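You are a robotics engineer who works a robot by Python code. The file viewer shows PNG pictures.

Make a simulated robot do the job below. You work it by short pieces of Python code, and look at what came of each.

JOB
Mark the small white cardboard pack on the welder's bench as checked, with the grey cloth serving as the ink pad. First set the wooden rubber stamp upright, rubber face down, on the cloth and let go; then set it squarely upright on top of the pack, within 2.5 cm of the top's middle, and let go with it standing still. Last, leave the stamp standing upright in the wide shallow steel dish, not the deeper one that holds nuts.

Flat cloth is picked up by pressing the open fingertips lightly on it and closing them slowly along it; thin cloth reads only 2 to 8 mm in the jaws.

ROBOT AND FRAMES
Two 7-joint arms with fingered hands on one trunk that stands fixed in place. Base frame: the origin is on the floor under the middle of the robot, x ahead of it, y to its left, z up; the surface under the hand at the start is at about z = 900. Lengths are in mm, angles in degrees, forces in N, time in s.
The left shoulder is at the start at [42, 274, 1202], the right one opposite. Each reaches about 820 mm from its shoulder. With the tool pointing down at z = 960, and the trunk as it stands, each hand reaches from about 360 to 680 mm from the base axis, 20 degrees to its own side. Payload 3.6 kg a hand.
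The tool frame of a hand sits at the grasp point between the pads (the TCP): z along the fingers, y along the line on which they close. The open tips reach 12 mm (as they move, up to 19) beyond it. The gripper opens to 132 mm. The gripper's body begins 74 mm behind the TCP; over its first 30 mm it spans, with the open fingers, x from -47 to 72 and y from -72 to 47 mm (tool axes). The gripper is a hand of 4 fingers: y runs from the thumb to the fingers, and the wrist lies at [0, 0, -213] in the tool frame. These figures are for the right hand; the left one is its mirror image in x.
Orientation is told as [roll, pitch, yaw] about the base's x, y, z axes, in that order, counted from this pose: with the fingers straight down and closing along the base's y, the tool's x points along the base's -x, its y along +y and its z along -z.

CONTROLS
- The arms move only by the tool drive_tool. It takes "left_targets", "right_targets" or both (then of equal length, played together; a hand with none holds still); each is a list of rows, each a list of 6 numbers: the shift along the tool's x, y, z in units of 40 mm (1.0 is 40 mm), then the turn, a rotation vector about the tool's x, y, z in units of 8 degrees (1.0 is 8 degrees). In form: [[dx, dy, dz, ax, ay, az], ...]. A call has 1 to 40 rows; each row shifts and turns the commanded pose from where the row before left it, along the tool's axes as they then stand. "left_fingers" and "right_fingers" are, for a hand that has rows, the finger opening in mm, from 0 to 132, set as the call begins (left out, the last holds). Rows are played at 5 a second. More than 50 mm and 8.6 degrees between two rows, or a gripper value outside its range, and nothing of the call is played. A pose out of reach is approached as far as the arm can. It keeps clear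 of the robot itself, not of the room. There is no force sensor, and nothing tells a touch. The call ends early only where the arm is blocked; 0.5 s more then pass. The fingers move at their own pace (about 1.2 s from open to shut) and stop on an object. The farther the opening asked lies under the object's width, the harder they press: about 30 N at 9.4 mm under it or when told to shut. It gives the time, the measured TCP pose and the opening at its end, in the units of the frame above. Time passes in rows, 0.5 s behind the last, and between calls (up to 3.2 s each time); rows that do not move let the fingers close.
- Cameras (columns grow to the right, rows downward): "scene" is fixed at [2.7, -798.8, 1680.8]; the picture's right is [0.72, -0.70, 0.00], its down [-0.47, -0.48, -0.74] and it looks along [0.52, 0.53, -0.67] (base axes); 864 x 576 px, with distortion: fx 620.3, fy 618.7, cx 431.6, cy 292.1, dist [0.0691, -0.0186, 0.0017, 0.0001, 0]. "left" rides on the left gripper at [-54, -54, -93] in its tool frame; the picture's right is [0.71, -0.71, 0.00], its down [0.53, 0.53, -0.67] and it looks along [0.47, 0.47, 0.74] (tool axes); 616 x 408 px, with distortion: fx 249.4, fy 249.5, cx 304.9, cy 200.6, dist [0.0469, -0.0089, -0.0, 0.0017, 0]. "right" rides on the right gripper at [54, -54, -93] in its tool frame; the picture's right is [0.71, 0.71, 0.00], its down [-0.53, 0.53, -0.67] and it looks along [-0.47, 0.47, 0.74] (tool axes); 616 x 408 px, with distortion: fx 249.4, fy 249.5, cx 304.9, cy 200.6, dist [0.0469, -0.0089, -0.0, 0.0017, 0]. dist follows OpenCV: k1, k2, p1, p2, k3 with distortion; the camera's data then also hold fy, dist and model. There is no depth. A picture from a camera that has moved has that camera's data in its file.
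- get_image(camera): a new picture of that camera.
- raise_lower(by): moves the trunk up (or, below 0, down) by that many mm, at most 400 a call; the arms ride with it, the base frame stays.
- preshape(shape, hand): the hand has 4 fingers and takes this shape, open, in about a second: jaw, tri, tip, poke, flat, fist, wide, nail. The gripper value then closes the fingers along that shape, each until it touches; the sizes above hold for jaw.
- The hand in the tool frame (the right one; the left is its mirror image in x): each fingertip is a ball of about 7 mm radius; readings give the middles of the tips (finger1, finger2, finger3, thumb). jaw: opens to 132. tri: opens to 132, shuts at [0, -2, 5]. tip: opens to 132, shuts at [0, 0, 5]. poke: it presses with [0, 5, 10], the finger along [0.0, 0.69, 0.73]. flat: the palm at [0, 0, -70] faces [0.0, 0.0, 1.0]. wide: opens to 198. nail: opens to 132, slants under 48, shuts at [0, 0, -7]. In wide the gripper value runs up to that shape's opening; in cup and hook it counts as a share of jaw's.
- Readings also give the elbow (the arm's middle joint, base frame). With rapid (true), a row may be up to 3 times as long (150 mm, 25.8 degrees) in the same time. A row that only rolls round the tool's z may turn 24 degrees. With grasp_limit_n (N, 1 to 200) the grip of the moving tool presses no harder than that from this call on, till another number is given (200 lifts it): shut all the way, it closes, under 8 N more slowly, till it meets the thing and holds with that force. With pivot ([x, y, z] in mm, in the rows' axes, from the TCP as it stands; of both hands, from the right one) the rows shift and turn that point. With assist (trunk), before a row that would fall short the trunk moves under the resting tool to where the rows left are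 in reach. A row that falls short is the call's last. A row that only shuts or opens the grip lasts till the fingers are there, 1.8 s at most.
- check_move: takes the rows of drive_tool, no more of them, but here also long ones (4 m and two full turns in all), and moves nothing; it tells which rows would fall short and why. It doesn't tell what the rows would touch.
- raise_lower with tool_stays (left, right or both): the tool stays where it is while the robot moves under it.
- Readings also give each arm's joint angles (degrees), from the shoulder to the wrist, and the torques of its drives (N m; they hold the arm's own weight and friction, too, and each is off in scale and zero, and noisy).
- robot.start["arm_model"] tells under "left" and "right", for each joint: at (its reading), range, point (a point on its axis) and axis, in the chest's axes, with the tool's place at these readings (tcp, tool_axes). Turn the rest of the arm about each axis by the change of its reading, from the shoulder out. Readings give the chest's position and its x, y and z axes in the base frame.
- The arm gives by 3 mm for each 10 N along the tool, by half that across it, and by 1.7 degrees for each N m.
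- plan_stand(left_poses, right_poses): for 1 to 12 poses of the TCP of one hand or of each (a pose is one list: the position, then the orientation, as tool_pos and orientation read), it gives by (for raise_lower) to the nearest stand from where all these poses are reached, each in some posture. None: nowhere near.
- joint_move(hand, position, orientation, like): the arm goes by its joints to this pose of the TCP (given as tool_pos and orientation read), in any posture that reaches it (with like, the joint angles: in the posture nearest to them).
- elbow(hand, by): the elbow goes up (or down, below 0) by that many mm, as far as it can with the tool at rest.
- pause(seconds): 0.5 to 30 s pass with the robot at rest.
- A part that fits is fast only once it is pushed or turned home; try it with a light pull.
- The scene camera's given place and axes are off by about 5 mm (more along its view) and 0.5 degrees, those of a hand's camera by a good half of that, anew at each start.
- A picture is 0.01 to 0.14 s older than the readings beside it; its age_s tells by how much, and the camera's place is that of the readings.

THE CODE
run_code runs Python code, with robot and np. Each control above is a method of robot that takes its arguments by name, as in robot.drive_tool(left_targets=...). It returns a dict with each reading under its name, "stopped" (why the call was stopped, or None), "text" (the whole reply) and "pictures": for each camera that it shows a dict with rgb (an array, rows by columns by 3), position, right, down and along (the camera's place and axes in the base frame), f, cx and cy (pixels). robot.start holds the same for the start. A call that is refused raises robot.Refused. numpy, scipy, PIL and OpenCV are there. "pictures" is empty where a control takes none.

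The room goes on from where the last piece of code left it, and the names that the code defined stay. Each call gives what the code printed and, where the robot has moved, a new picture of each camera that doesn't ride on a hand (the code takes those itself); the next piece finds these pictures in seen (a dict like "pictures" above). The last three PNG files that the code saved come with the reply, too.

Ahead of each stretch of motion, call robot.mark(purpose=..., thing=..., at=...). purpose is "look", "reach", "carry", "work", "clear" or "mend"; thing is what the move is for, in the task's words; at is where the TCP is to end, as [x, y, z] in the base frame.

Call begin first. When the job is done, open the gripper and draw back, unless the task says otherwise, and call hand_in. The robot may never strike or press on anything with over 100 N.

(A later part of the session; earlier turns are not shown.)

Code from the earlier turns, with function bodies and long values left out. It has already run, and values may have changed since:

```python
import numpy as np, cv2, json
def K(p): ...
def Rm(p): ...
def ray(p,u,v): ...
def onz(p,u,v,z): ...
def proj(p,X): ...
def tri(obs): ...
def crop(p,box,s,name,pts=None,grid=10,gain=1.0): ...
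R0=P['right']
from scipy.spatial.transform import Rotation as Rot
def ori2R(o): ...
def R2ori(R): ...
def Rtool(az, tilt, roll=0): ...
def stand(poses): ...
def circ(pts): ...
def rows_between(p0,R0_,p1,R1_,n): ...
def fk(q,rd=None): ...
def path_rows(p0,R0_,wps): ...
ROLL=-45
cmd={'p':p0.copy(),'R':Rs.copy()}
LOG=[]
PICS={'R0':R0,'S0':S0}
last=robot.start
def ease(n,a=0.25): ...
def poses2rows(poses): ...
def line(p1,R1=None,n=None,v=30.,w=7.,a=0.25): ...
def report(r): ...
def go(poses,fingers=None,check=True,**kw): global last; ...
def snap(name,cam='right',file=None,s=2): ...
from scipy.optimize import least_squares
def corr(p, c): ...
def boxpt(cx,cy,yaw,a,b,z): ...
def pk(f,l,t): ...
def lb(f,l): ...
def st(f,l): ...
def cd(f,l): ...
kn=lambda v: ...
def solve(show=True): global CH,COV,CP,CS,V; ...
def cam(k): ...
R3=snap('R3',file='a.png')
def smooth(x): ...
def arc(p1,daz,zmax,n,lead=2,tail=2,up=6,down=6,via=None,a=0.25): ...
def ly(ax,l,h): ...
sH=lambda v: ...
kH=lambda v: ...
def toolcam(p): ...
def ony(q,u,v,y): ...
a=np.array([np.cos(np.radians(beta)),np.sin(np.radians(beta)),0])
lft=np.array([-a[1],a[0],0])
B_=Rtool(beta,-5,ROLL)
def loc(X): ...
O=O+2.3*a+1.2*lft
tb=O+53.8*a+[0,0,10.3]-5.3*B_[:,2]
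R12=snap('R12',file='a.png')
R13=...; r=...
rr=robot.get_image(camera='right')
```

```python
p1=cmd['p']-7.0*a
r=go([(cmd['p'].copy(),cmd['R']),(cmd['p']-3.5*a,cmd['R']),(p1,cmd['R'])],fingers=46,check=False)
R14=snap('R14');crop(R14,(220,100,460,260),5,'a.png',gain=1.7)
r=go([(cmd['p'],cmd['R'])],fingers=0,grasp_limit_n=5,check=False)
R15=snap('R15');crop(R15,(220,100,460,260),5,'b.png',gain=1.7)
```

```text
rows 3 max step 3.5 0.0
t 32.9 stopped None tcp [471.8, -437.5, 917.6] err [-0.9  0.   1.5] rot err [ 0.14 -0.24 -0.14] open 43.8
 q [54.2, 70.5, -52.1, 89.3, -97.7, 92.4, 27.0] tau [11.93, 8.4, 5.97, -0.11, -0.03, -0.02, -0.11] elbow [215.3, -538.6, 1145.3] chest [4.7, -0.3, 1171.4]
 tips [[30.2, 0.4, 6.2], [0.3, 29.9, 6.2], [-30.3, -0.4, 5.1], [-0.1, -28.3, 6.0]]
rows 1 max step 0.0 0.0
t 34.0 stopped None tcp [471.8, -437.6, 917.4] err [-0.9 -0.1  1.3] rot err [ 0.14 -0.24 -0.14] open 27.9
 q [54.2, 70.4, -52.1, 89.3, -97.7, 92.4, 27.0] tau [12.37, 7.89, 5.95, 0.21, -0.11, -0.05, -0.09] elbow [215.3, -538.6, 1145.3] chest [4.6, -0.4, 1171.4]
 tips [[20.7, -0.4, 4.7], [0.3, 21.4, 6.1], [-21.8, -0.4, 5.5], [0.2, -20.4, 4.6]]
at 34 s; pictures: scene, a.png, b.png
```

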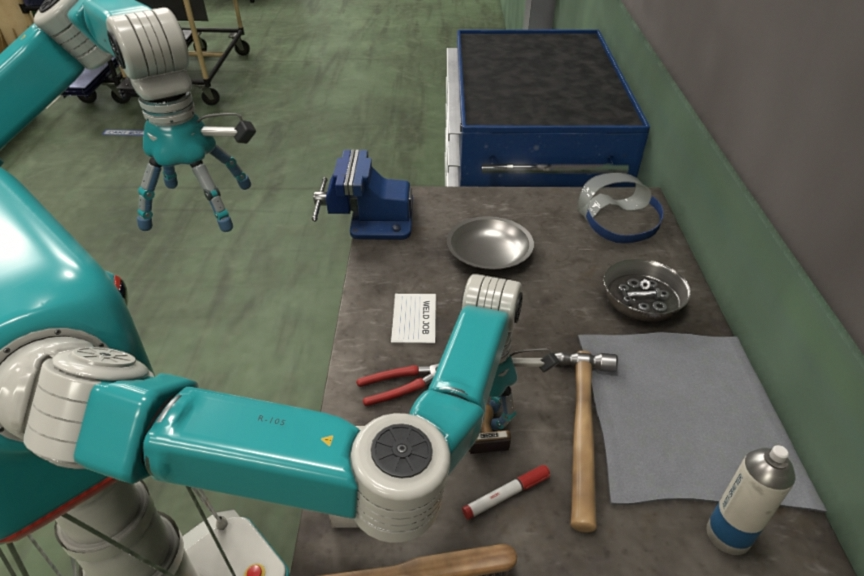

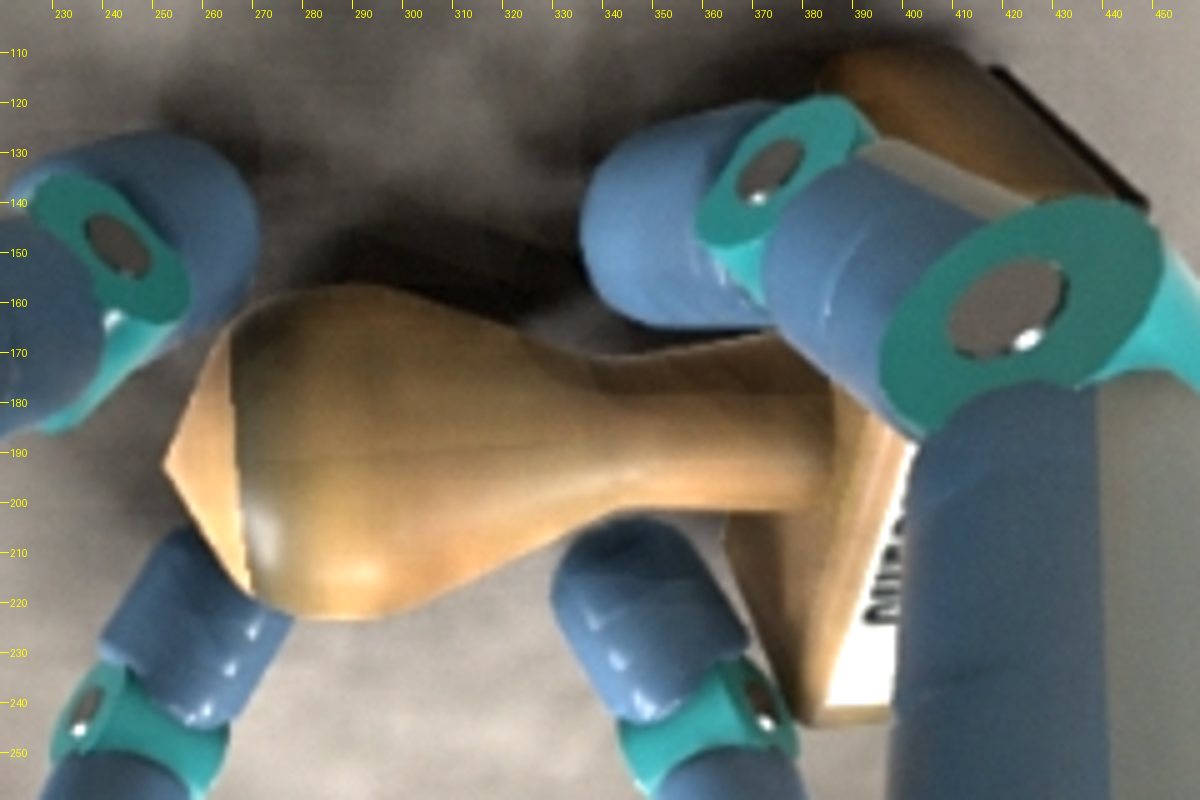

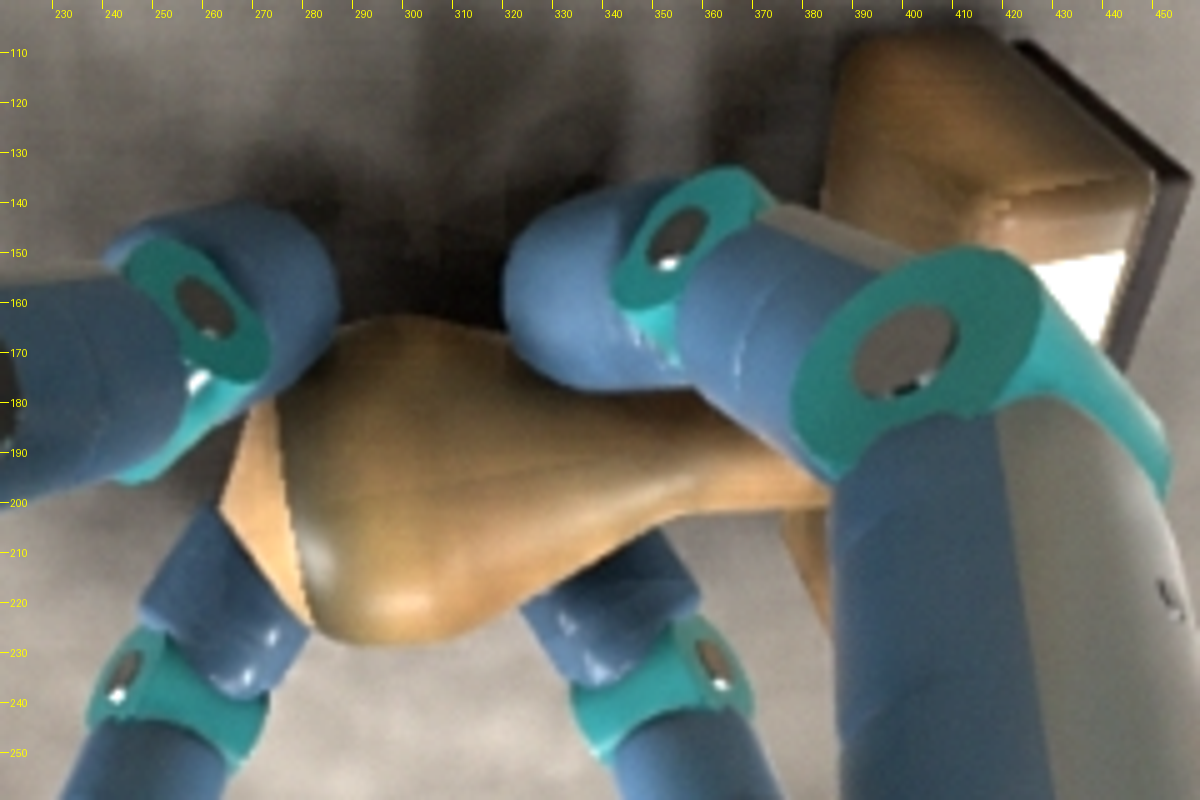

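```python
TC=dict(R0);TC['position']=np.array([54.,-54,-93]);TC['right']=np.array([.7071,.7071,0]);TC['along']=np.array([-.4726,.4726,.7438]);TC['down']=np.cross(TC['along'],TC['right'])
TC=corr(TC,CH)
PZ=np.array([16.3,24,35.5,44,52.5,58.3,63,67.2,70.4,78]);PR=np.array([8.8,8.0,7.2,10.3,13.7,15.5,15.6,14.8,12.5,0])
zz=np.arange(16.3,78.01,.1);rr_=np.interp(zz,PZ,PR)
def sil_res(o,d):
    P_=np.c_[np.zeros((len(zz),2)),zz]
    t=(zz-o[2])/d[2] if abs(d[2])>1e-6 else None
    ts=np.linspace(60,260,2001);X=o+ts[:,None]*d
    ok=(X[:,2]>16.3)&(X[:,2]<78)
    if not ok.any(): return 10.
    return (np.hypot(X[ok,0],X[ok,1])-np.interp(X[ok,2],PZ,PR)).min()
def fit_stamp(pts,sil,R_init,k_init,camera=None,show=True):
    camera=camera or TC;rays=[ray(camera,u,v) for u,v in sil]
    def mk(x):
        R=Rot.from_rotvec(np.radians(x[3:])).as_matrix()@R_init;return R,x[:3]-R@[0,0,61]
    def res(x):
        R,t=mk(x);r=[]
        for X,u,v in pts: r+=list((proj(camera,R@np.array(X,float)+t)[0]-[u,v])/1.0)
        for o,d in rays: r.append(sil_res(R.T@(o-t),R.T@d)/0.35)
        return np.array(r+list(x[3:]/30))
    s=least_squares(res,np.r_[k_init,0,0,0],diff_step=None,x_scale=1,jac='3-point',loss='soft_l1',method='trf',max_nfev=100,**{})
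    R,t=mk(s.x)
    if show: print('knob',s.x[:3].round(1),'turn',s.x[3:].round(1),'rms',np.sqrt((s.fun**2).mean()).round(2),'res',s.fun.round(1))
    return R,t
# stamp axes when lying, in the base frame: z along a, y up (label side), x = y cross z
Rly=np.c_[np.cross([0,0,1.],a),[0,0,1.],a];print(Rly.round(2))
Rin=B_.T@Rly
RU=28.6;RW=12.4
f12=fit_stamp([((0,0,78),259.7,194.3),((-RU,-RW,0),426.5,116.5),((30.1,13.9,16.3),384.5,246.3)],[(280,161.5),(290,158.5),(302,158.2),(325,165.7),(347,173.3),(375,170),(285,223.5),(298,224.3),(312,221),(333,211),(351,203.8),(380,204)],Rin,[0,0,-1])
f15=fit_stamp([((0,0,78),263.2,201.5),((-RU,-RW,0),425.5,107.5),((-RU,RW,0),457.5,135.5)],[(290,164),(300,162.4),(315,164.5),(288,227.8),(300,228.7),(313,225.5),(335,212.5),(356,202),(380,201.3)],Rin,[0,0,-3])
for f in (f12,f15): print('axis in base',(B_@f[0][:,2]).round(3),'x',(B_@f[0][:,0]).round(3),'origin',(np.array(last['right_tool_pos'])+B_@f[1]).round(1))
```

```text
[[-0.73  0.    0.69]
 [ 0.69  0.    0.73]
 [ 0.    1.    0.  ]]
knob [-3.5 -3.3 -0.9] turn [ 0.3 -2.3  0.9] rms 0.48 res [ 0.3 -0.4  0.3  0.4 -0.5  1.4  0.2  0.1  0.7  0.1 -0.5 -0.4 -0.3 -0.4
  0.1  0.   0.8  0.7  0.  -0.1  0. ]
knob [-4.6 -1.  -1.2] turn [ 2.8 -0.8 -4.9] rms 0.56 res [-0.2 -0.2 -0.   0.5  0.6 -0.3 -0.2  0.7  1.4  0.3  0.   0.6 -0.1 -0.4
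  1.3  0.1 -0.  -0.2]
axis in base [0.699 0.715 0.032] x [-0.715  0.698  0.025] origin [ 432.5 -477.5  916. ]
axis in base [0.618 0.785 0.043] x [-0.785  0.619 -0.02 ] origin [ 435.1 -480.8  915.7]
at 34 s; pictures: none, as the robot has not moved
```

```python
Rin=f15[0];kin=np.array([-3.3,-2.3,-3.0])   # stamp axes and knob centre in the tool frame
ax0=cmd['R']@Rin[:,2];hz=np.r_[ax0[:2],0]/np.linalg.norm(ax0[:2]);lat=np.cross(hz,[0,0,1.])
ph0=np.degrees(np.arcsin(ax0[2]));RB0=cmd['R'].copy();KB0=cmd['p']+RB0@kin;print(ph0,KB0)
ZT=901.0;KB1=np.array([500,-425.])
def upright_pose(s,clear):
    ph=ph0+(82.5-ph0)*s
    R=Rot.from_rotvec(lat*np.radians(ph-ph0)).as_matrix()@RB0
    kz=ZT+61*np.sin(np.radians(ph))+14*np.cos(np.radians(ph))+clear
    kxy=KB0[:2]+(KB1-KB0[:2])*s
    return np.r_[kxy,kz]-R@kin,R
pe,Re=upright_pose(1,0);print('end',pe,np.degrees(np.arccos(-Re[2,2])),'wrist',pe-213*Re[:,2],(Re@Rin).round(3))
print(robot.check_move(right_targets=poses2rows([upright_pose(s,6) for s in np.linspace(0,1,12)]))['text'])
robot.mark(purpose='mend',thing='wooden rubber stamp, stood upright again',at=[float(x) for x in pe.round()])
ss=ease(8)*0.55
r=go([upright_pose(s,min(6,3+2*i)) for i,s in enumerate(ss)])
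R16=snap('R16',file='r.png');crop(R16,(220,100,460,260),5,'a.png',gain=1.5)
```

```text
2.4873761340683296 [ 475.06714144 -433.97343863  918.72329686]
end [ 501.41685929 -423.74057312  958.65939156] 75.03235319871658 wrist [ 375.43547789 -586.44073149 1013.67166297] [[-0.773 -0.629  0.081]
 [ 0.634 -0.767  0.103]
 [-0.003  0.131  0.991]]
every row is in reach
right fingertips at the last pose, as now bent (base frame): [[512.0, -431.0, 950.0], [490.0, -412.0, 951.0], [496.0, -408.0, 981.0], [518.0, -427.0, 977.0]]
rows 8 max step 8.2 6.7
t 36.1 stopped None tcp [488.0, -430.1, 957.4] err [-0.3  0.1  1.4] rot err [-0.08 -0.15 -0.2 ] open 28.0
 q [27.2, 83.2, -29.1, 94.0, -67.8, 56.1, 3.9] tau [8.7, 12.01, 6.44, 0.35, 0.25, -0.47, -0.12] elbow [120.4, -583.2, 1145.7] chest [4.5, -0.3, 1171.4]
 tips [[20.7, -0.4, 4.7], [0.3, 21.4, 6.1], [-21.8, -0.4, 5.5], [0.2, -20.4, 4.6]]
at 36 s; pictures: scene, r.png, a.png
```

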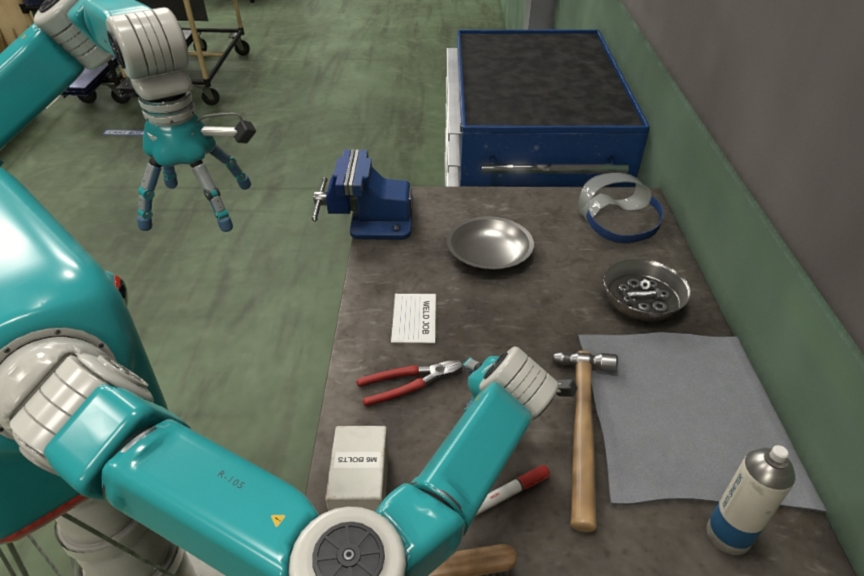

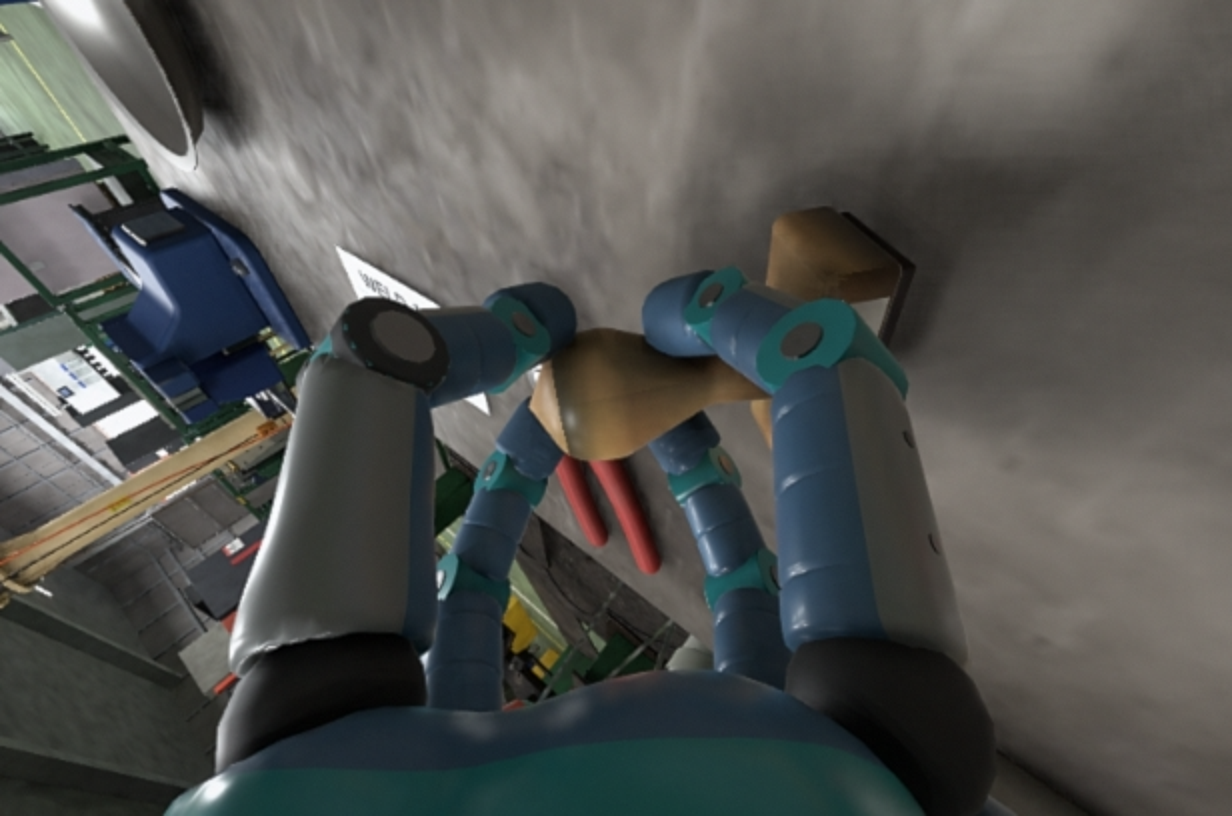

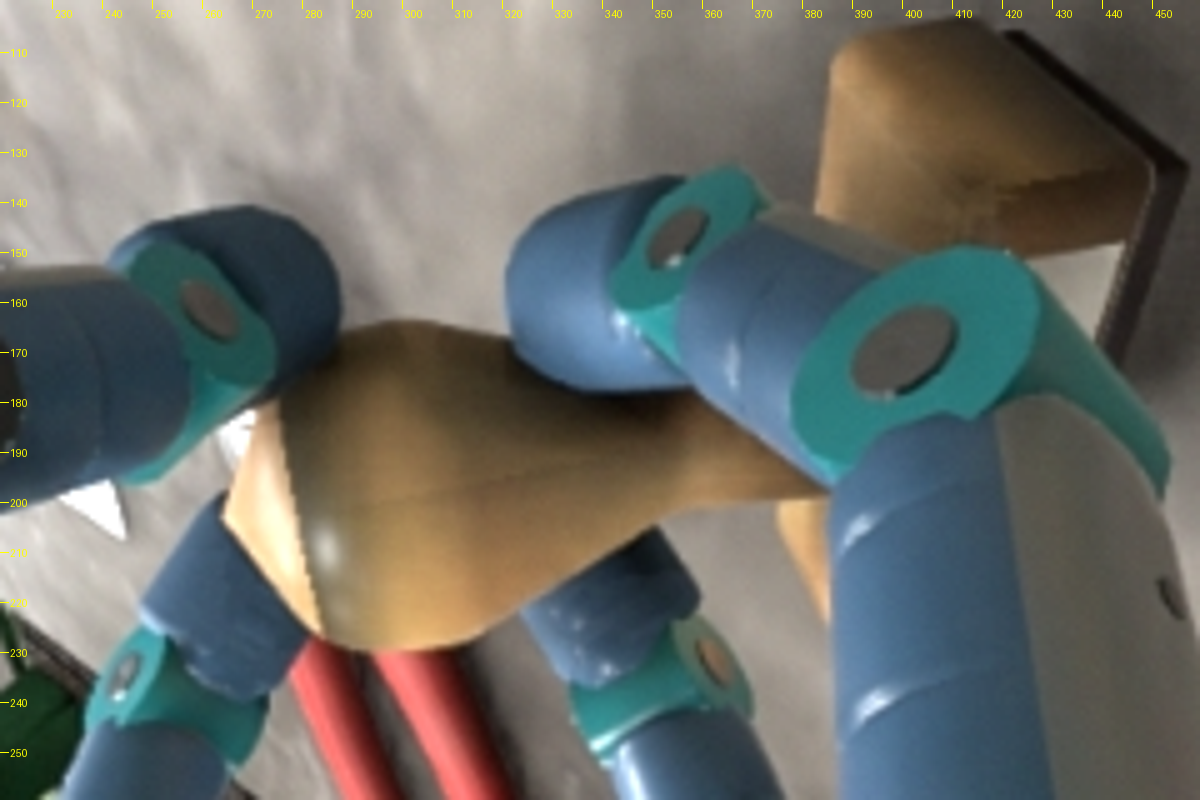

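```python
f16=fit_stamp([((0,0,78),264,202.7),((-RU,-RW,0),423.5,105.5),((-RU,RW,0),457,132)],[(290,165.3),(301,163.4),(315,165.5),(288,229),(300,229.6),(313,226.5),(335,212.5),(356,201.3),(380,199)],f15[0],[-3,-2,-3])
ss=0.55+ease(7)*0.45
r=go([upright_pose(s,6-2*(i+1)/7) for i,s in enumerate(ss)])
R17=snap('R17',file='r.png');crop(R17,(220,90,470,260),5,'a.png',gain=1.5)
```

```text
knob [-4.5 -0.8 -1.7] turn [ 1.1 -1.  -0.8] rms 0.47 res [-0.6  0.4 -0.1 -0.   0.2 -0.  -0.7  0.5  0.5  1.3 -0.1  0.4 -0.6 -0.3
  0.2  0.  -0.  -0. ]
rows 7 max step 3.4 6.2
t 38.0 stopped None tcp [501.1, -424.6, 964.8] err [-0.3 -0.9  2.1] rot err [-0.16 -0.07 -0.02] open 28.8
 q [8.9, 64.7, -7.0, 84.1, -42.6, 52.9, -30.6] tau [7.99, 12.41, 5.73, 1.97, 0.49, -0.27, -0.06] elbow [88.4, -561.3, 1041.3] chest [4.4, -0.4, 1171.4]
 tips [[19.9, -0.1, 4.1], [-0.2, 21.2, 4.2], [-21.8, -0.4, 5.5], [0.2, -20.4, 4.6]]
at 38 s; pictures: scene, r.png, a.png
```

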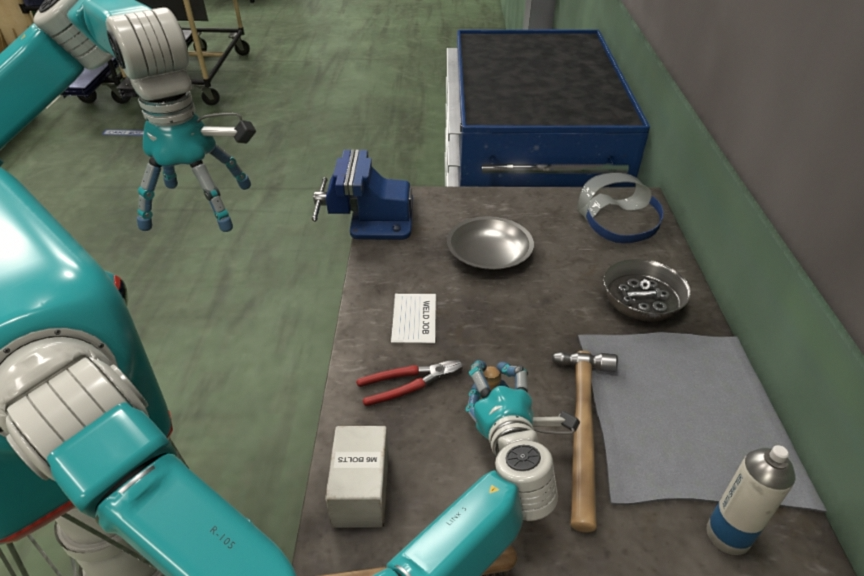

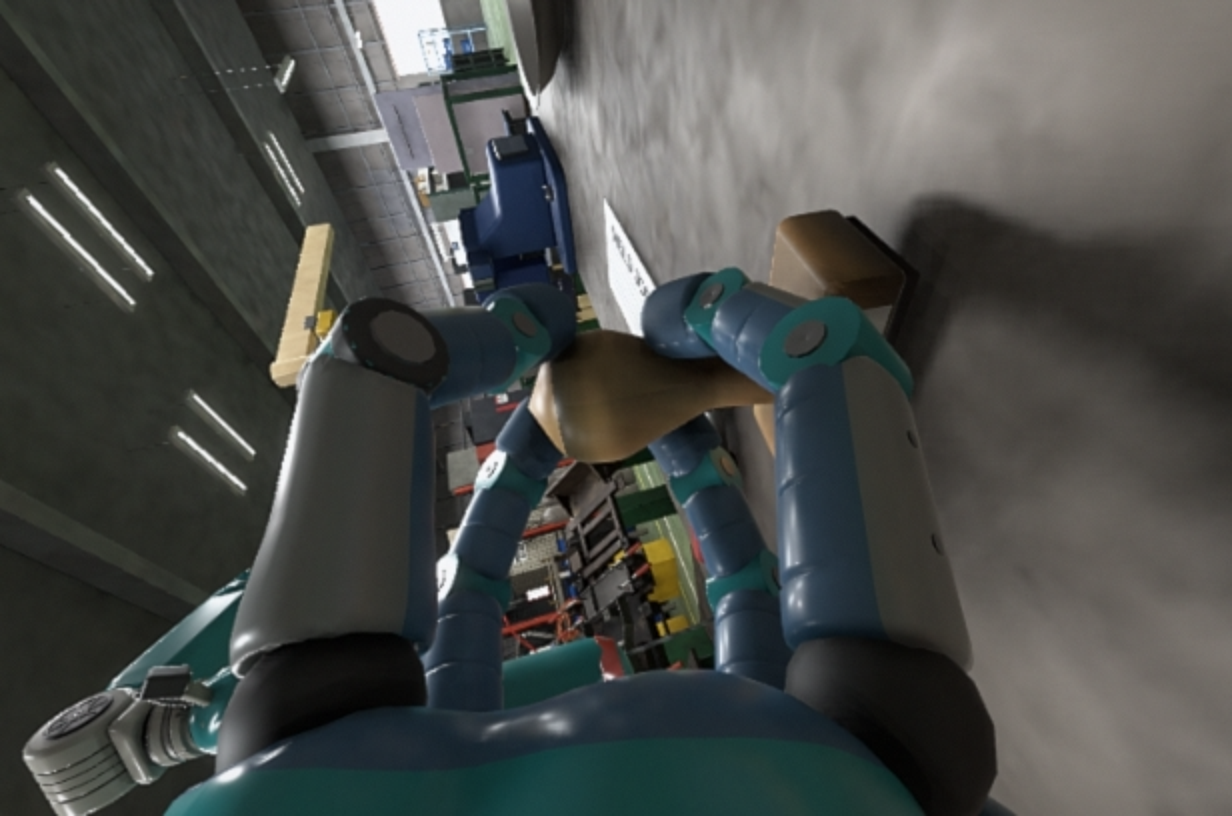

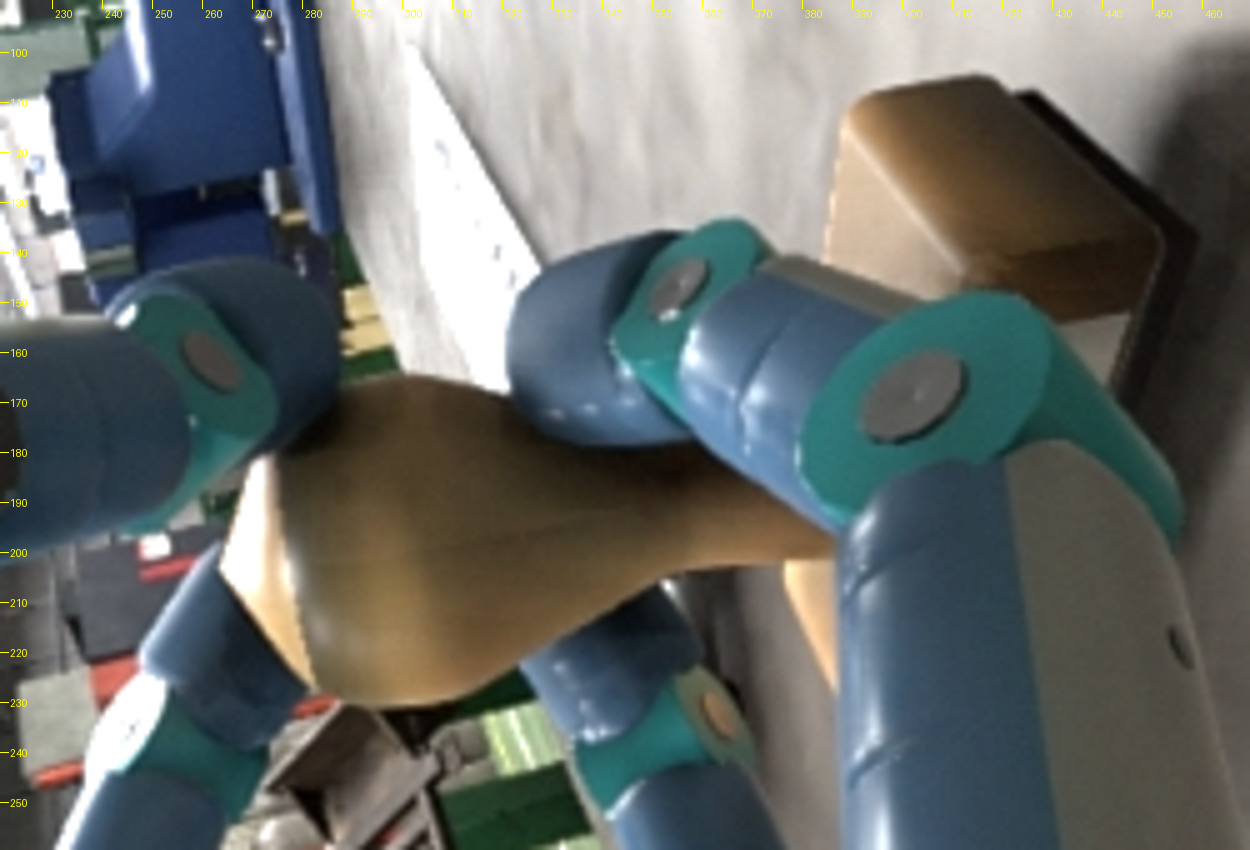

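```python
f17=fit_stamp([((0,0,78),263.3,203.3),((-RU,-RW,0),426,107.5),((-RU,RW,0),459,136.3)],[(290,166),(301,164.4),(315,166.7),(288,230),(300,230.6),(313,228),(335,214.5),(356,203.7),(380,201.7)],f16[0],[-3,-2,-3])
Rn=ori2R(last['right_orientation']);pn=np.array(last['right_tool_pos'])
Rw=Rn@f17[0];tw=pn+Rn@f17[1];print(Rw.round(3),tw.round(1))
print([ (Rw@[x,y,0]+tw).round(1) for x in(-RU,RU) for y in (-RW,RW)])
c=corr(R17,CH)
print('shadow corner',onz(c,459,102,901).round(1))
crop(R17,(400,80,560,220),7,'a.png',gain=1.8,pts=proj(c,[np.r_[(Rw@[x,y,0]+tw)[:2],901] for x in(-RU,RU) for y in (-RW,RW)]))
```

```text
knob [-4.7 -0.8 -2.3] turn [-0.5  1.3  0.2] rms 0.4 res [-0.3  0.4  0.1  0.4  0.3 -0.2 -0.4  0.6  0.6  0.6 -0.4  0.9 -0.1  0.
  0.3 -0.   0.   0. ]
[[-0.768 -0.636  0.069]
 [ 0.64  -0.761  0.111]
 [-0.018  0.129  0.991]] [ 494.3 -430.8  908.9]
[array([ 524.1, -439.7,  907.8]), array([ 508.4, -458.5,  911. ]), array([ 480.2, -403.1,  906.8]), array([ 464.4, -421.9,  910. ])]
shadow corner [ 523.1 -448.6  901. ]
at 38 s; pictures: a.png
```

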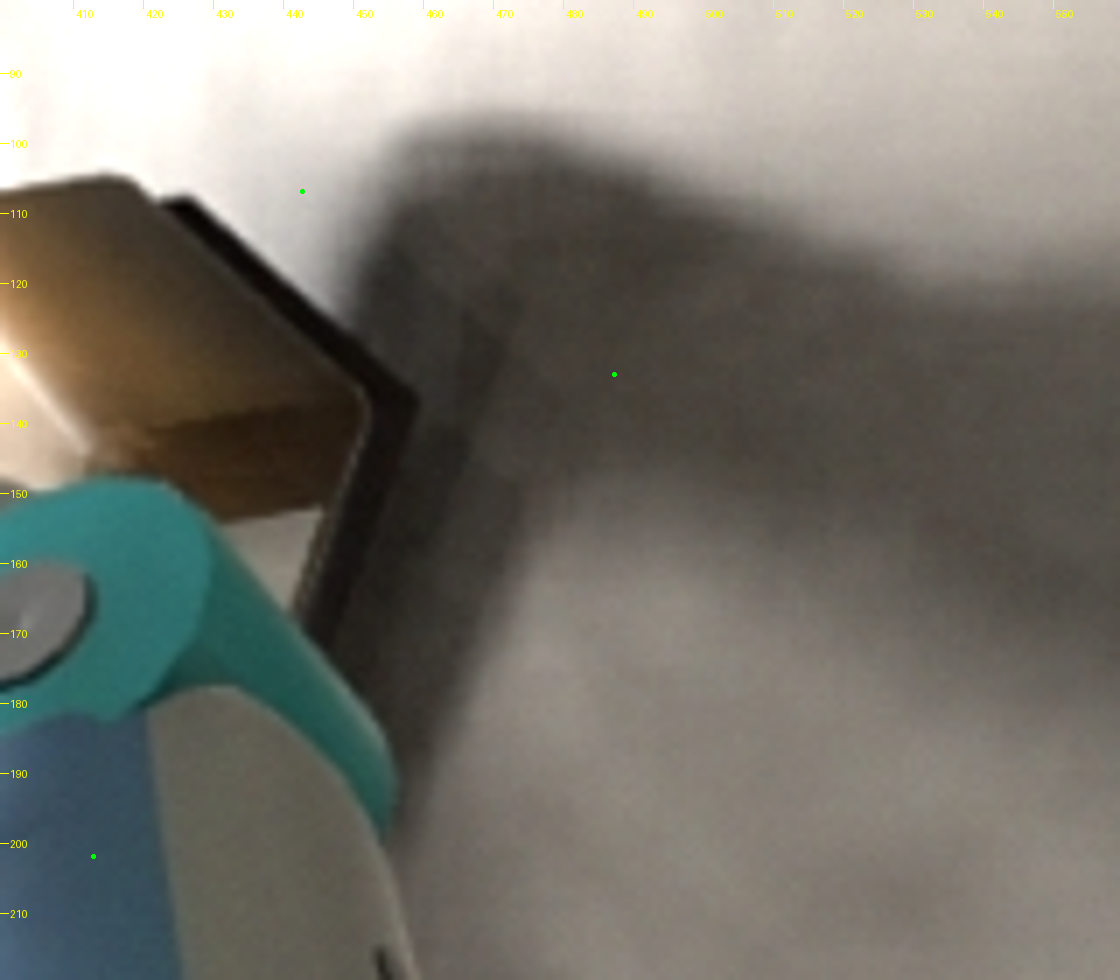

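```python
r=go(line(cmd['p']+[0,0,-6.3],n=2))
R18=snap('R18');crop(R18,(220,80,520,260),4,'a.png',gain=1.5)
r=go([(cmd['p'],cmd['R'])],fingers=56,check=False)
R19=snap('R19');crop(R19,(220,80,520,260),4,'b.png',gain=1.5)
```

```text
rows 2 max step 3.1 0.0
t 38.9 stopped None tcp [502.0, -424.6, 958.9] err [ 0.6 -0.9  2.5] rot err [-0.16 -0.23 -0.16] open 29.3
 q [9.0, 64.1, -7.2, 83.4, -42.7, 53.0, -31.2] tau [5.91, 10.99, 4.28, 1.49, -0.05, 0.15, -0.13] elbow [87.9, -558.5, 1039.3] chest [4.3, -0.3, 1171.5]
 tips [[19.9, -0.1, 4.1], [-0.2, 21.2, 4.2], [-21.8, -0.4, 5.5], [0.2, -20.4, 4.6]]
rows 1 max step 0.0 0.0
t 40.2 stopped None tcp [503.2, -424.5, 958.5] err [ 1.8 -0.8  2.1] rot err [-0.29 -0.24 -0.19] open 55.3
 q [9.1, 63.9, -7.4, 83.2, -42.9, 53.1, -31.3] tau [7.52, 12.27, 5.71, 1.9, 0.53, -0.18, -0.09] elbow [86.5, -560.4, 1037.7] chest [4.4, -0.4, 1171.4]
 tips [[33.9, -0.1, 4.7], [-0.5, 35.2, 5.4], [-35.1, 0.0, 4.6], [1.0, -33.7, 5.3]]
at 40 s; pictures: scene, a.png, b.png
```

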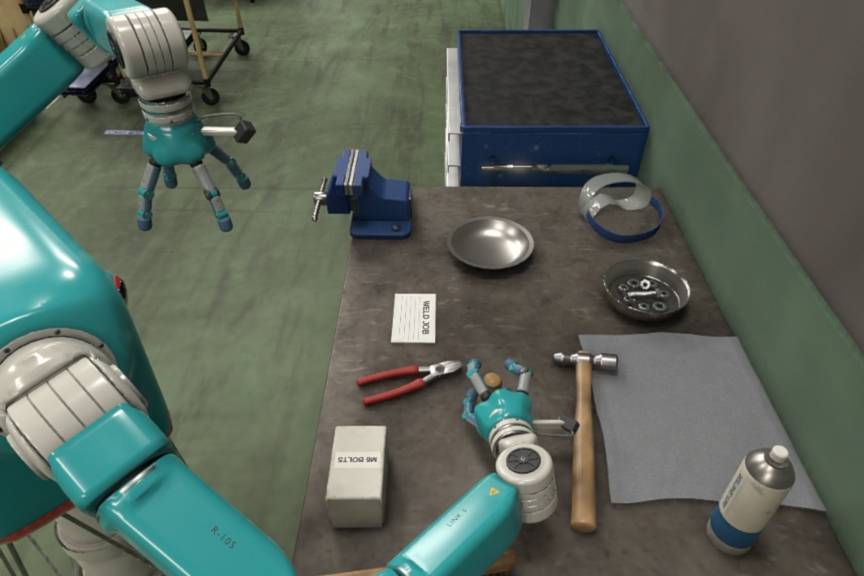

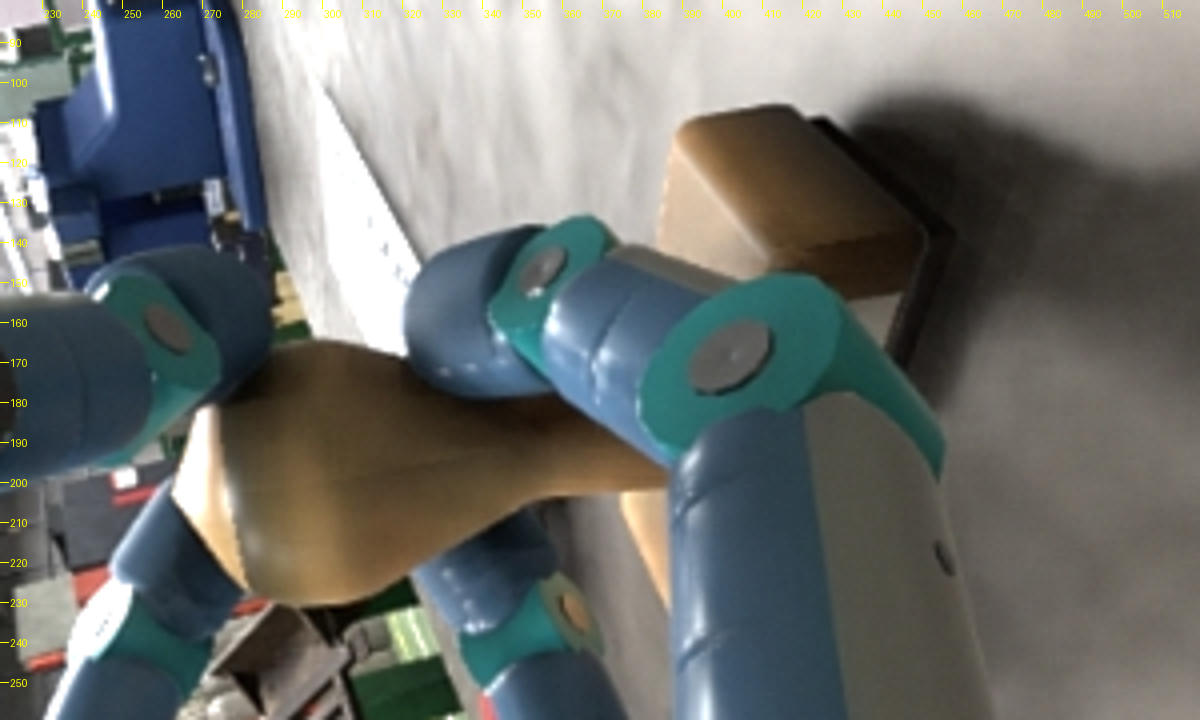

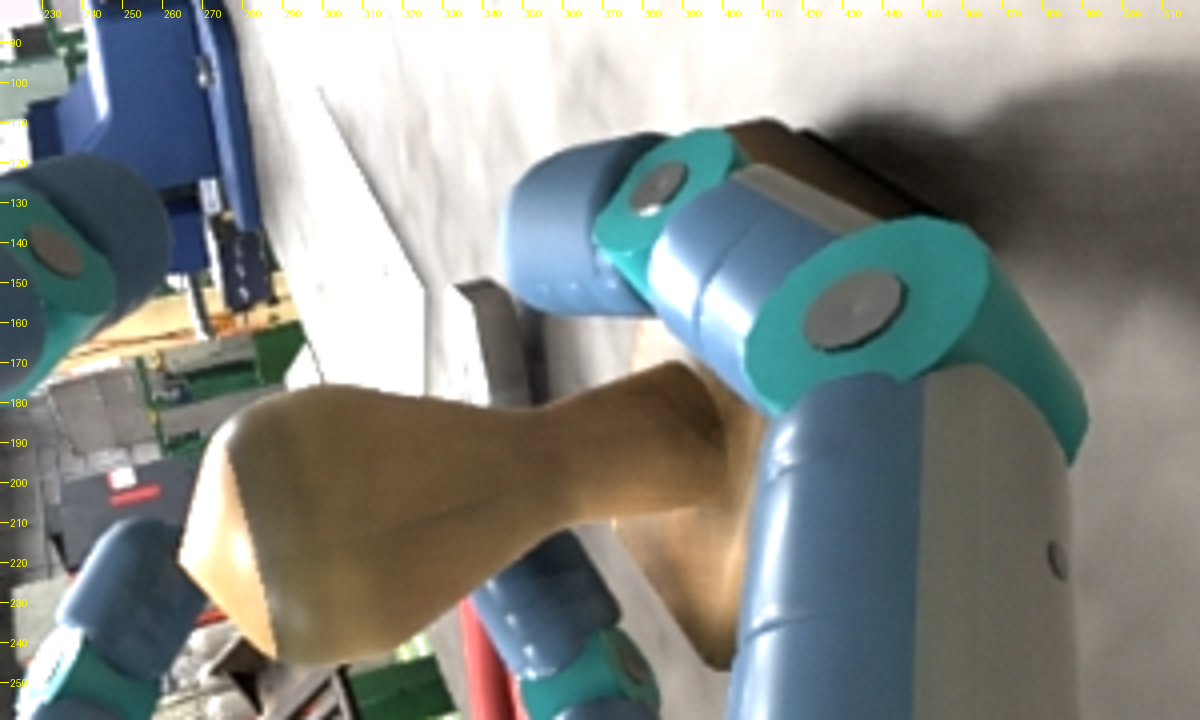

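```python
f19=fit_stamp([((0,0,78),264,219.7),((-RU,-RW,0),420.5,111.7)],[(281,181.3),(291,176.7),(303,175.2),(325,178.6),(350,181.5),(375,174),(290,244),(301,245.3),(315,242.5),(335,229),(360,211.3),(385,207.3)],f17[0],[-3,-2,-9])
Rn=ori2R(last['right_orientation']);pn=np.array(last['right_tool_pos'])
Rw=Rn@f19[0];tw=pn+Rn@f19[1];print(Rw.round(3),tw.round(1),'knob',(tw+61*Rw[:,2]).round(1))
c=corr(R19,CH);print('rubber corner on table',onz(c,420.5,111.7,901).round(1),'apex',onz(c,264,219.7,978).round(1))
S4=snap('S4','scene');crop(S4,(460,350,540,420),12,'a.png',grid=5,gain=1.2,pts=proj(cam('S0'),[tw+78*Rw[:,2],tw+61*Rw[:,2]]))
def jac(q,rd):
    p,R,_=fk(q,rd);J=np.zeros((6,7))
    for i in range(7):
        q2=np.array(q,float);q2[i]+=.05;p2,R2,_=fk(q2,rd)
        J[:3,i]=(p2-p)/.05;J[3:,i]=np.degrees(Rot.from_matrix(R2@R.T).as_rotvec())/.05
    return p,R,J
def track(q,poses,rd,W=np.ones(7)):
    q=np.array(q,float);out=[]
    for p1,R1 in poses:
        for it in range(4):
            p,R,J=jac(q,rd);e=np.r_[p1-p,np.degrees(Rot.from_matrix(R1@R.T).as_rotvec())]
            q=q+W*(np.linalg.pinv(J*W)@e)*(0.5 if it==0 else 1)
        out.append(q.copy())
    return out
def slerp_poses(pa,Ra,pb,Rb,n):
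    rv=Rot.from_matrix(Ra.T@Rb).as_rotvec();return [(pa+(pb-pa)*s,Ra@Rot.from_rotvec(rv*s).as_matrix()) for s in np.linspace(0,1,n+1)[1:]]
prev=robot.start
for r_ in LOG:
    pa,Ra=np.array(prev['right_tool_pos']),ori2R(prev['right_orientation']);pb,Rb=np.array(r_['right_tool_pos']),ori2R(r_['right_orientation'])
    if np.linalg.norm(pa-pb)>60 or np.abs(Ra-Rb).max()>.2:
        q=track(prev['right_joint angles'],slerp_poses(pa,Ra,pb,Rb,10),r_)[-1]
        print(r_['t'],'pred elbow',fk(q,r_)[2][3].round(),'real',r_['right_elbow'])
    prev=r_
```

```text
knob [ -3.7   0.2 -10.8] turn [ 2.2 -8.   0.2] rms 0.28 res [-0.  -0.2  0.  -0.  -0.6  0.3  0.5 -0.4  0.3 -0.2  0.4 -0.4 -0.  -0.
 -0.4  0.2  0.1 -0.3  0. ]
[[-0.802 -0.598 -0.003]
 [ 0.598 -0.802 -0.001]
 [-0.001 -0.002  1.   ]] [ 495.3 -430.5  902.9] knob [ 495.2 -430.6  963.9]
rubber corner on table [ 526.6 -436.1  901. ] apex [ 502.  -488.8  978. ]
4.8 pred elbow [ 136. -499.  975.] real [19.3, -581.1, 1071.5]
6.5 pred elbow [  30. -563. 1036.] real [30.7, -564.8, 1037.7]
13.6 pred elbow [ 229. -500. 1062.] real [224.2, -509.2, 1074.0]
16.7 pred elbow [ 194. -552. 1144.] real [134.0, -573.1, 1244.4]
19.5 pred elbow [ 292. -469. 1166.] real [289.3, -468.3, 1172.2]
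24.8 pred elbow [ 172. -564. 1163.] real [171.5, -566.1, 1165.2]
36.1 pred elbow [ 121. -582. 1145.] real [120.4, -583.2, 1145.7]
38.0 pred elbow [  88. -560. 1040.] real [88.4, -561.3, 1041.3]
at 40 s; pictures: a.png
```

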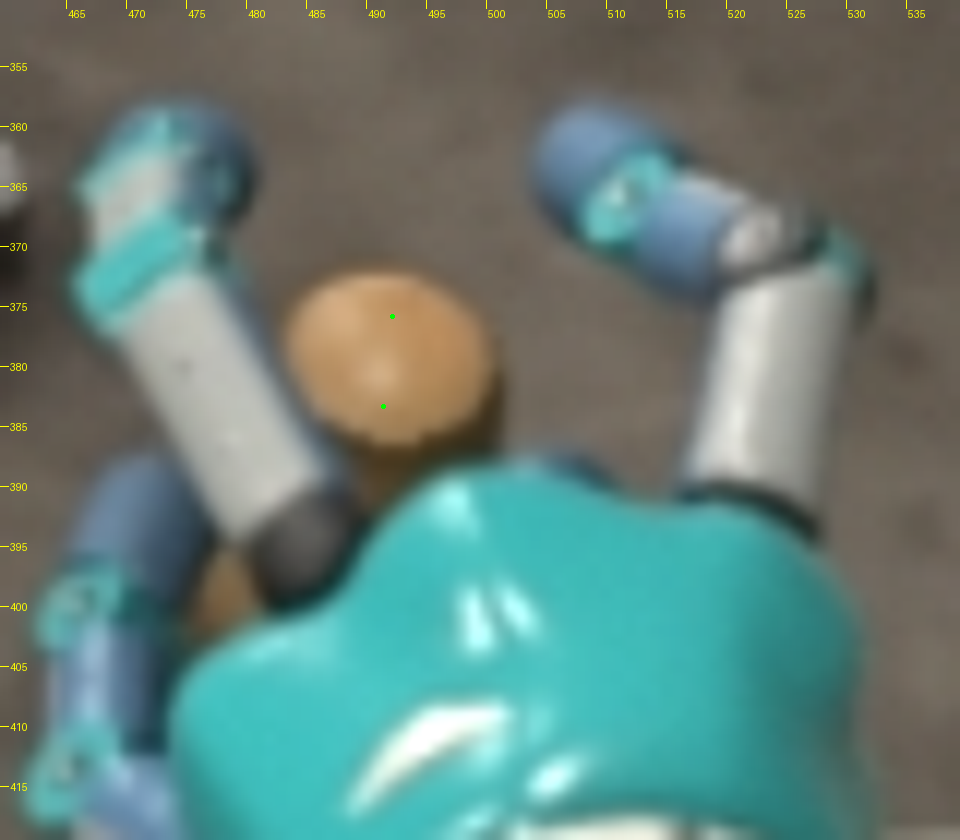

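```python
T=55;DEEP=1.6;BALL=57.5
def grip_pose(xy,zfloor,az,tilt=None):
    R=Rtool(az,tilt or T,ROLL);return np.array([xy[0],xy[1],zfloor+BALL])+DEEP*R[:,2],R
def pack_dist(X):
    c,s=np.cos(np.radians(V['pyaw'])),np.sin(np.radians(V['pyaw']));d=X[:2]-[V['px'],V['py']]
    l=np.array([abs(d[0]*c+d[1]*s)-V['pL']/2,abs(-d[0]*s+d[1]*c)-V['pW']/2,X[2]-(V['zt']+V['pH'])]);return np.linalg.norm(np.maximum(l,0))
def survey(q0,wps,rd):
    p,R=cmd['p'],cmd['R'];q=q0
    for nm,(p1,R1) in wps:
        qs=track(q,slerp_poses(p,R,p1,R1,8),rd);q=qs[-1];p,R=p1,R1
        dmin=1e9;zmin=1e9
        for qq in qs:
            pts=fk(qq,rd)[2];e,w=pts[3],pts[5]
            for s in np.linspace(0,1,8):
                dmin=min(dmin,pack_dist(e+(w-e)*s),pack_dist(e+(pts[1]-e)*s))
            zmin=min(zmin,e[2])
        print(f'{nm:8s} q',q.round(),'elbow',pts[3].round(),'min elbow z',round(zmin),'arm axis to pack',round(dmin))
SXY=np.array([495.2,-430.6]);ZT=902.5;PXY=np.array([V['px'],V['py']]);ZP=V['zt']+V['pH'];print(PXY,ZP)
for az0 in (-36.7,53.3):
    wps=[('grip',grip_pose(SXY,ZT,az0)),('up',grip_pose(SXY,ZT+50,az0)),('overcl',grip_pose([662,-628],ZT+50,-25)),('cloth',grip_pose([662,-628],ZT+2,-25)),('up',grip_pose([662,-628],ZT+60,-25)),('overpk',grip_pose(PXY,ZP+30,46)),('pack',grip_pose(PXY,ZP,46)),('up',grip_pose(PXY,ZP+30,46)),('overdish',grip_pose([798,-160],ZT+60,8)),('dish',grip_pose([798,-160],ZT+3,8))]
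    survey(last['right_joint angles'],wps,last)
    print(robot.check_move(right_targets=path_rows(cmd['p'],cmd['R'],[(p,R,n) for (_,(p,R)),n in zip(wps,(6,1,4,1,1,8,1,1,10,2))]))['text'].split('\n')[0])
```

```text
[ 265.65287271 -398.9165113 ] 973.6532483180721
grip     q [ 61.  78. -77. 124.  24. -86. -26.] elbow [ 199. -551. 1177.] min elbow z 1053 arm axis to pack 87
up       q [ 65.  82. -74. 127.  31. -87. -30.] elbow [ 192. -554. 1203.] min elbow z 1180 arm axis to pack 129
overcl   q [ 68.  75. -78.  64.  57. -33. -80.] elbow [ 223. -536. 1191.] min elbow z 1191 arm axis to pack 167
cloth    q [ 64.  71. -78.  60.  51. -29. -75.] elbow [ 229. -530. 1167.] min elbow z 1167 arm axis to pack 194
up       q [ 69.  75. -78.  64.  58. -34. -81.] elbow [ 222. -536. 1196.] min elbow z 1171 arm axis to pack 198
overpk   q [  91.  147. -110.  139.  146.  -40. -206.] elbow [-134. -526. 1259.] min elbow z 1219 arm axis to pack 209
pack     q [  92.  145. -118.  138.  145.  -36. -211.] elbow [-125. -533. 1254.] min elbow z 1254 arm axis to pack 215
up       q [  91.  147. -110.  139.  146.  -40. -206.] elbow [-134. -526. 1259.] min elbow z 1255 arm axis to pack 218
overdish q [  81.   21.  -58.   33.   50.  -39. -106.] elbow [ 355. -283. 1148.] min elbow z 1131 arm axis to pack 158
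dish     q [  78.   15.  -58.   23.   51.  -31. -110.] elbow [ 350. -260. 1125.] min elbow z 1125 arm axis to pack 178
every row is in reach
grip     q [ 17.  76. -18.  88. -55.  53. -19.] elbow [ 103. -579. 1104.] min elbow z 1045 arm axis to pack 127
up       q [ 19.  81. -16.  91. -53.  55. -14.] elbow [ 103. -585. 1131.] min elbow z 1108 arm axis to pack 167
overcl   q [  52.   69.  -44.   63. -132.   43.   87.] elbow [ 216. -536. 1137.] min elbow z 1137 arm axis to pack 180
cloth    q [  49.   66.  -45.   60. -136.   38.   89.] elbow [ 219. -530. 1115.] min elbow z 1115 arm axis to pack 154
up       q [  53.   70.  -44.   63. -131.   44.   86.] elbow [ 216. -537. 1142.] min elbow z 1118 arm axis to pack 158
overpk   q [  84.  146. -106.  139.  -27.   38.  -33.] elbow [-127. -524. 1281.] min elbow z 1161 arm axis to pack 209
pack     q [  85.  143. -114.  138.  -28.   34.  -38.] elbow [-117. -533. 1275.] min elbow z 1275 arm axis to pack 215
up       q [  84.  146. -106.  139.  -27.   38.  -33.] elbow [-127. -524. 1281.] min elbow z 1276 arm axis to pack 218
overdish q [-91. 196.  85.  20. -82.  28.  63.] elbow [ 316. -255. 1172.] min elbow z 1172 arm axis to pack 193
dish     q [-283.  357.   52. -337.  -29.  -35. -146.] elbow [ 339. -211. 1109.] min elbow z 1002 arm axis to pack 188
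every row is in reach
at 40 s; pictures: scene
```

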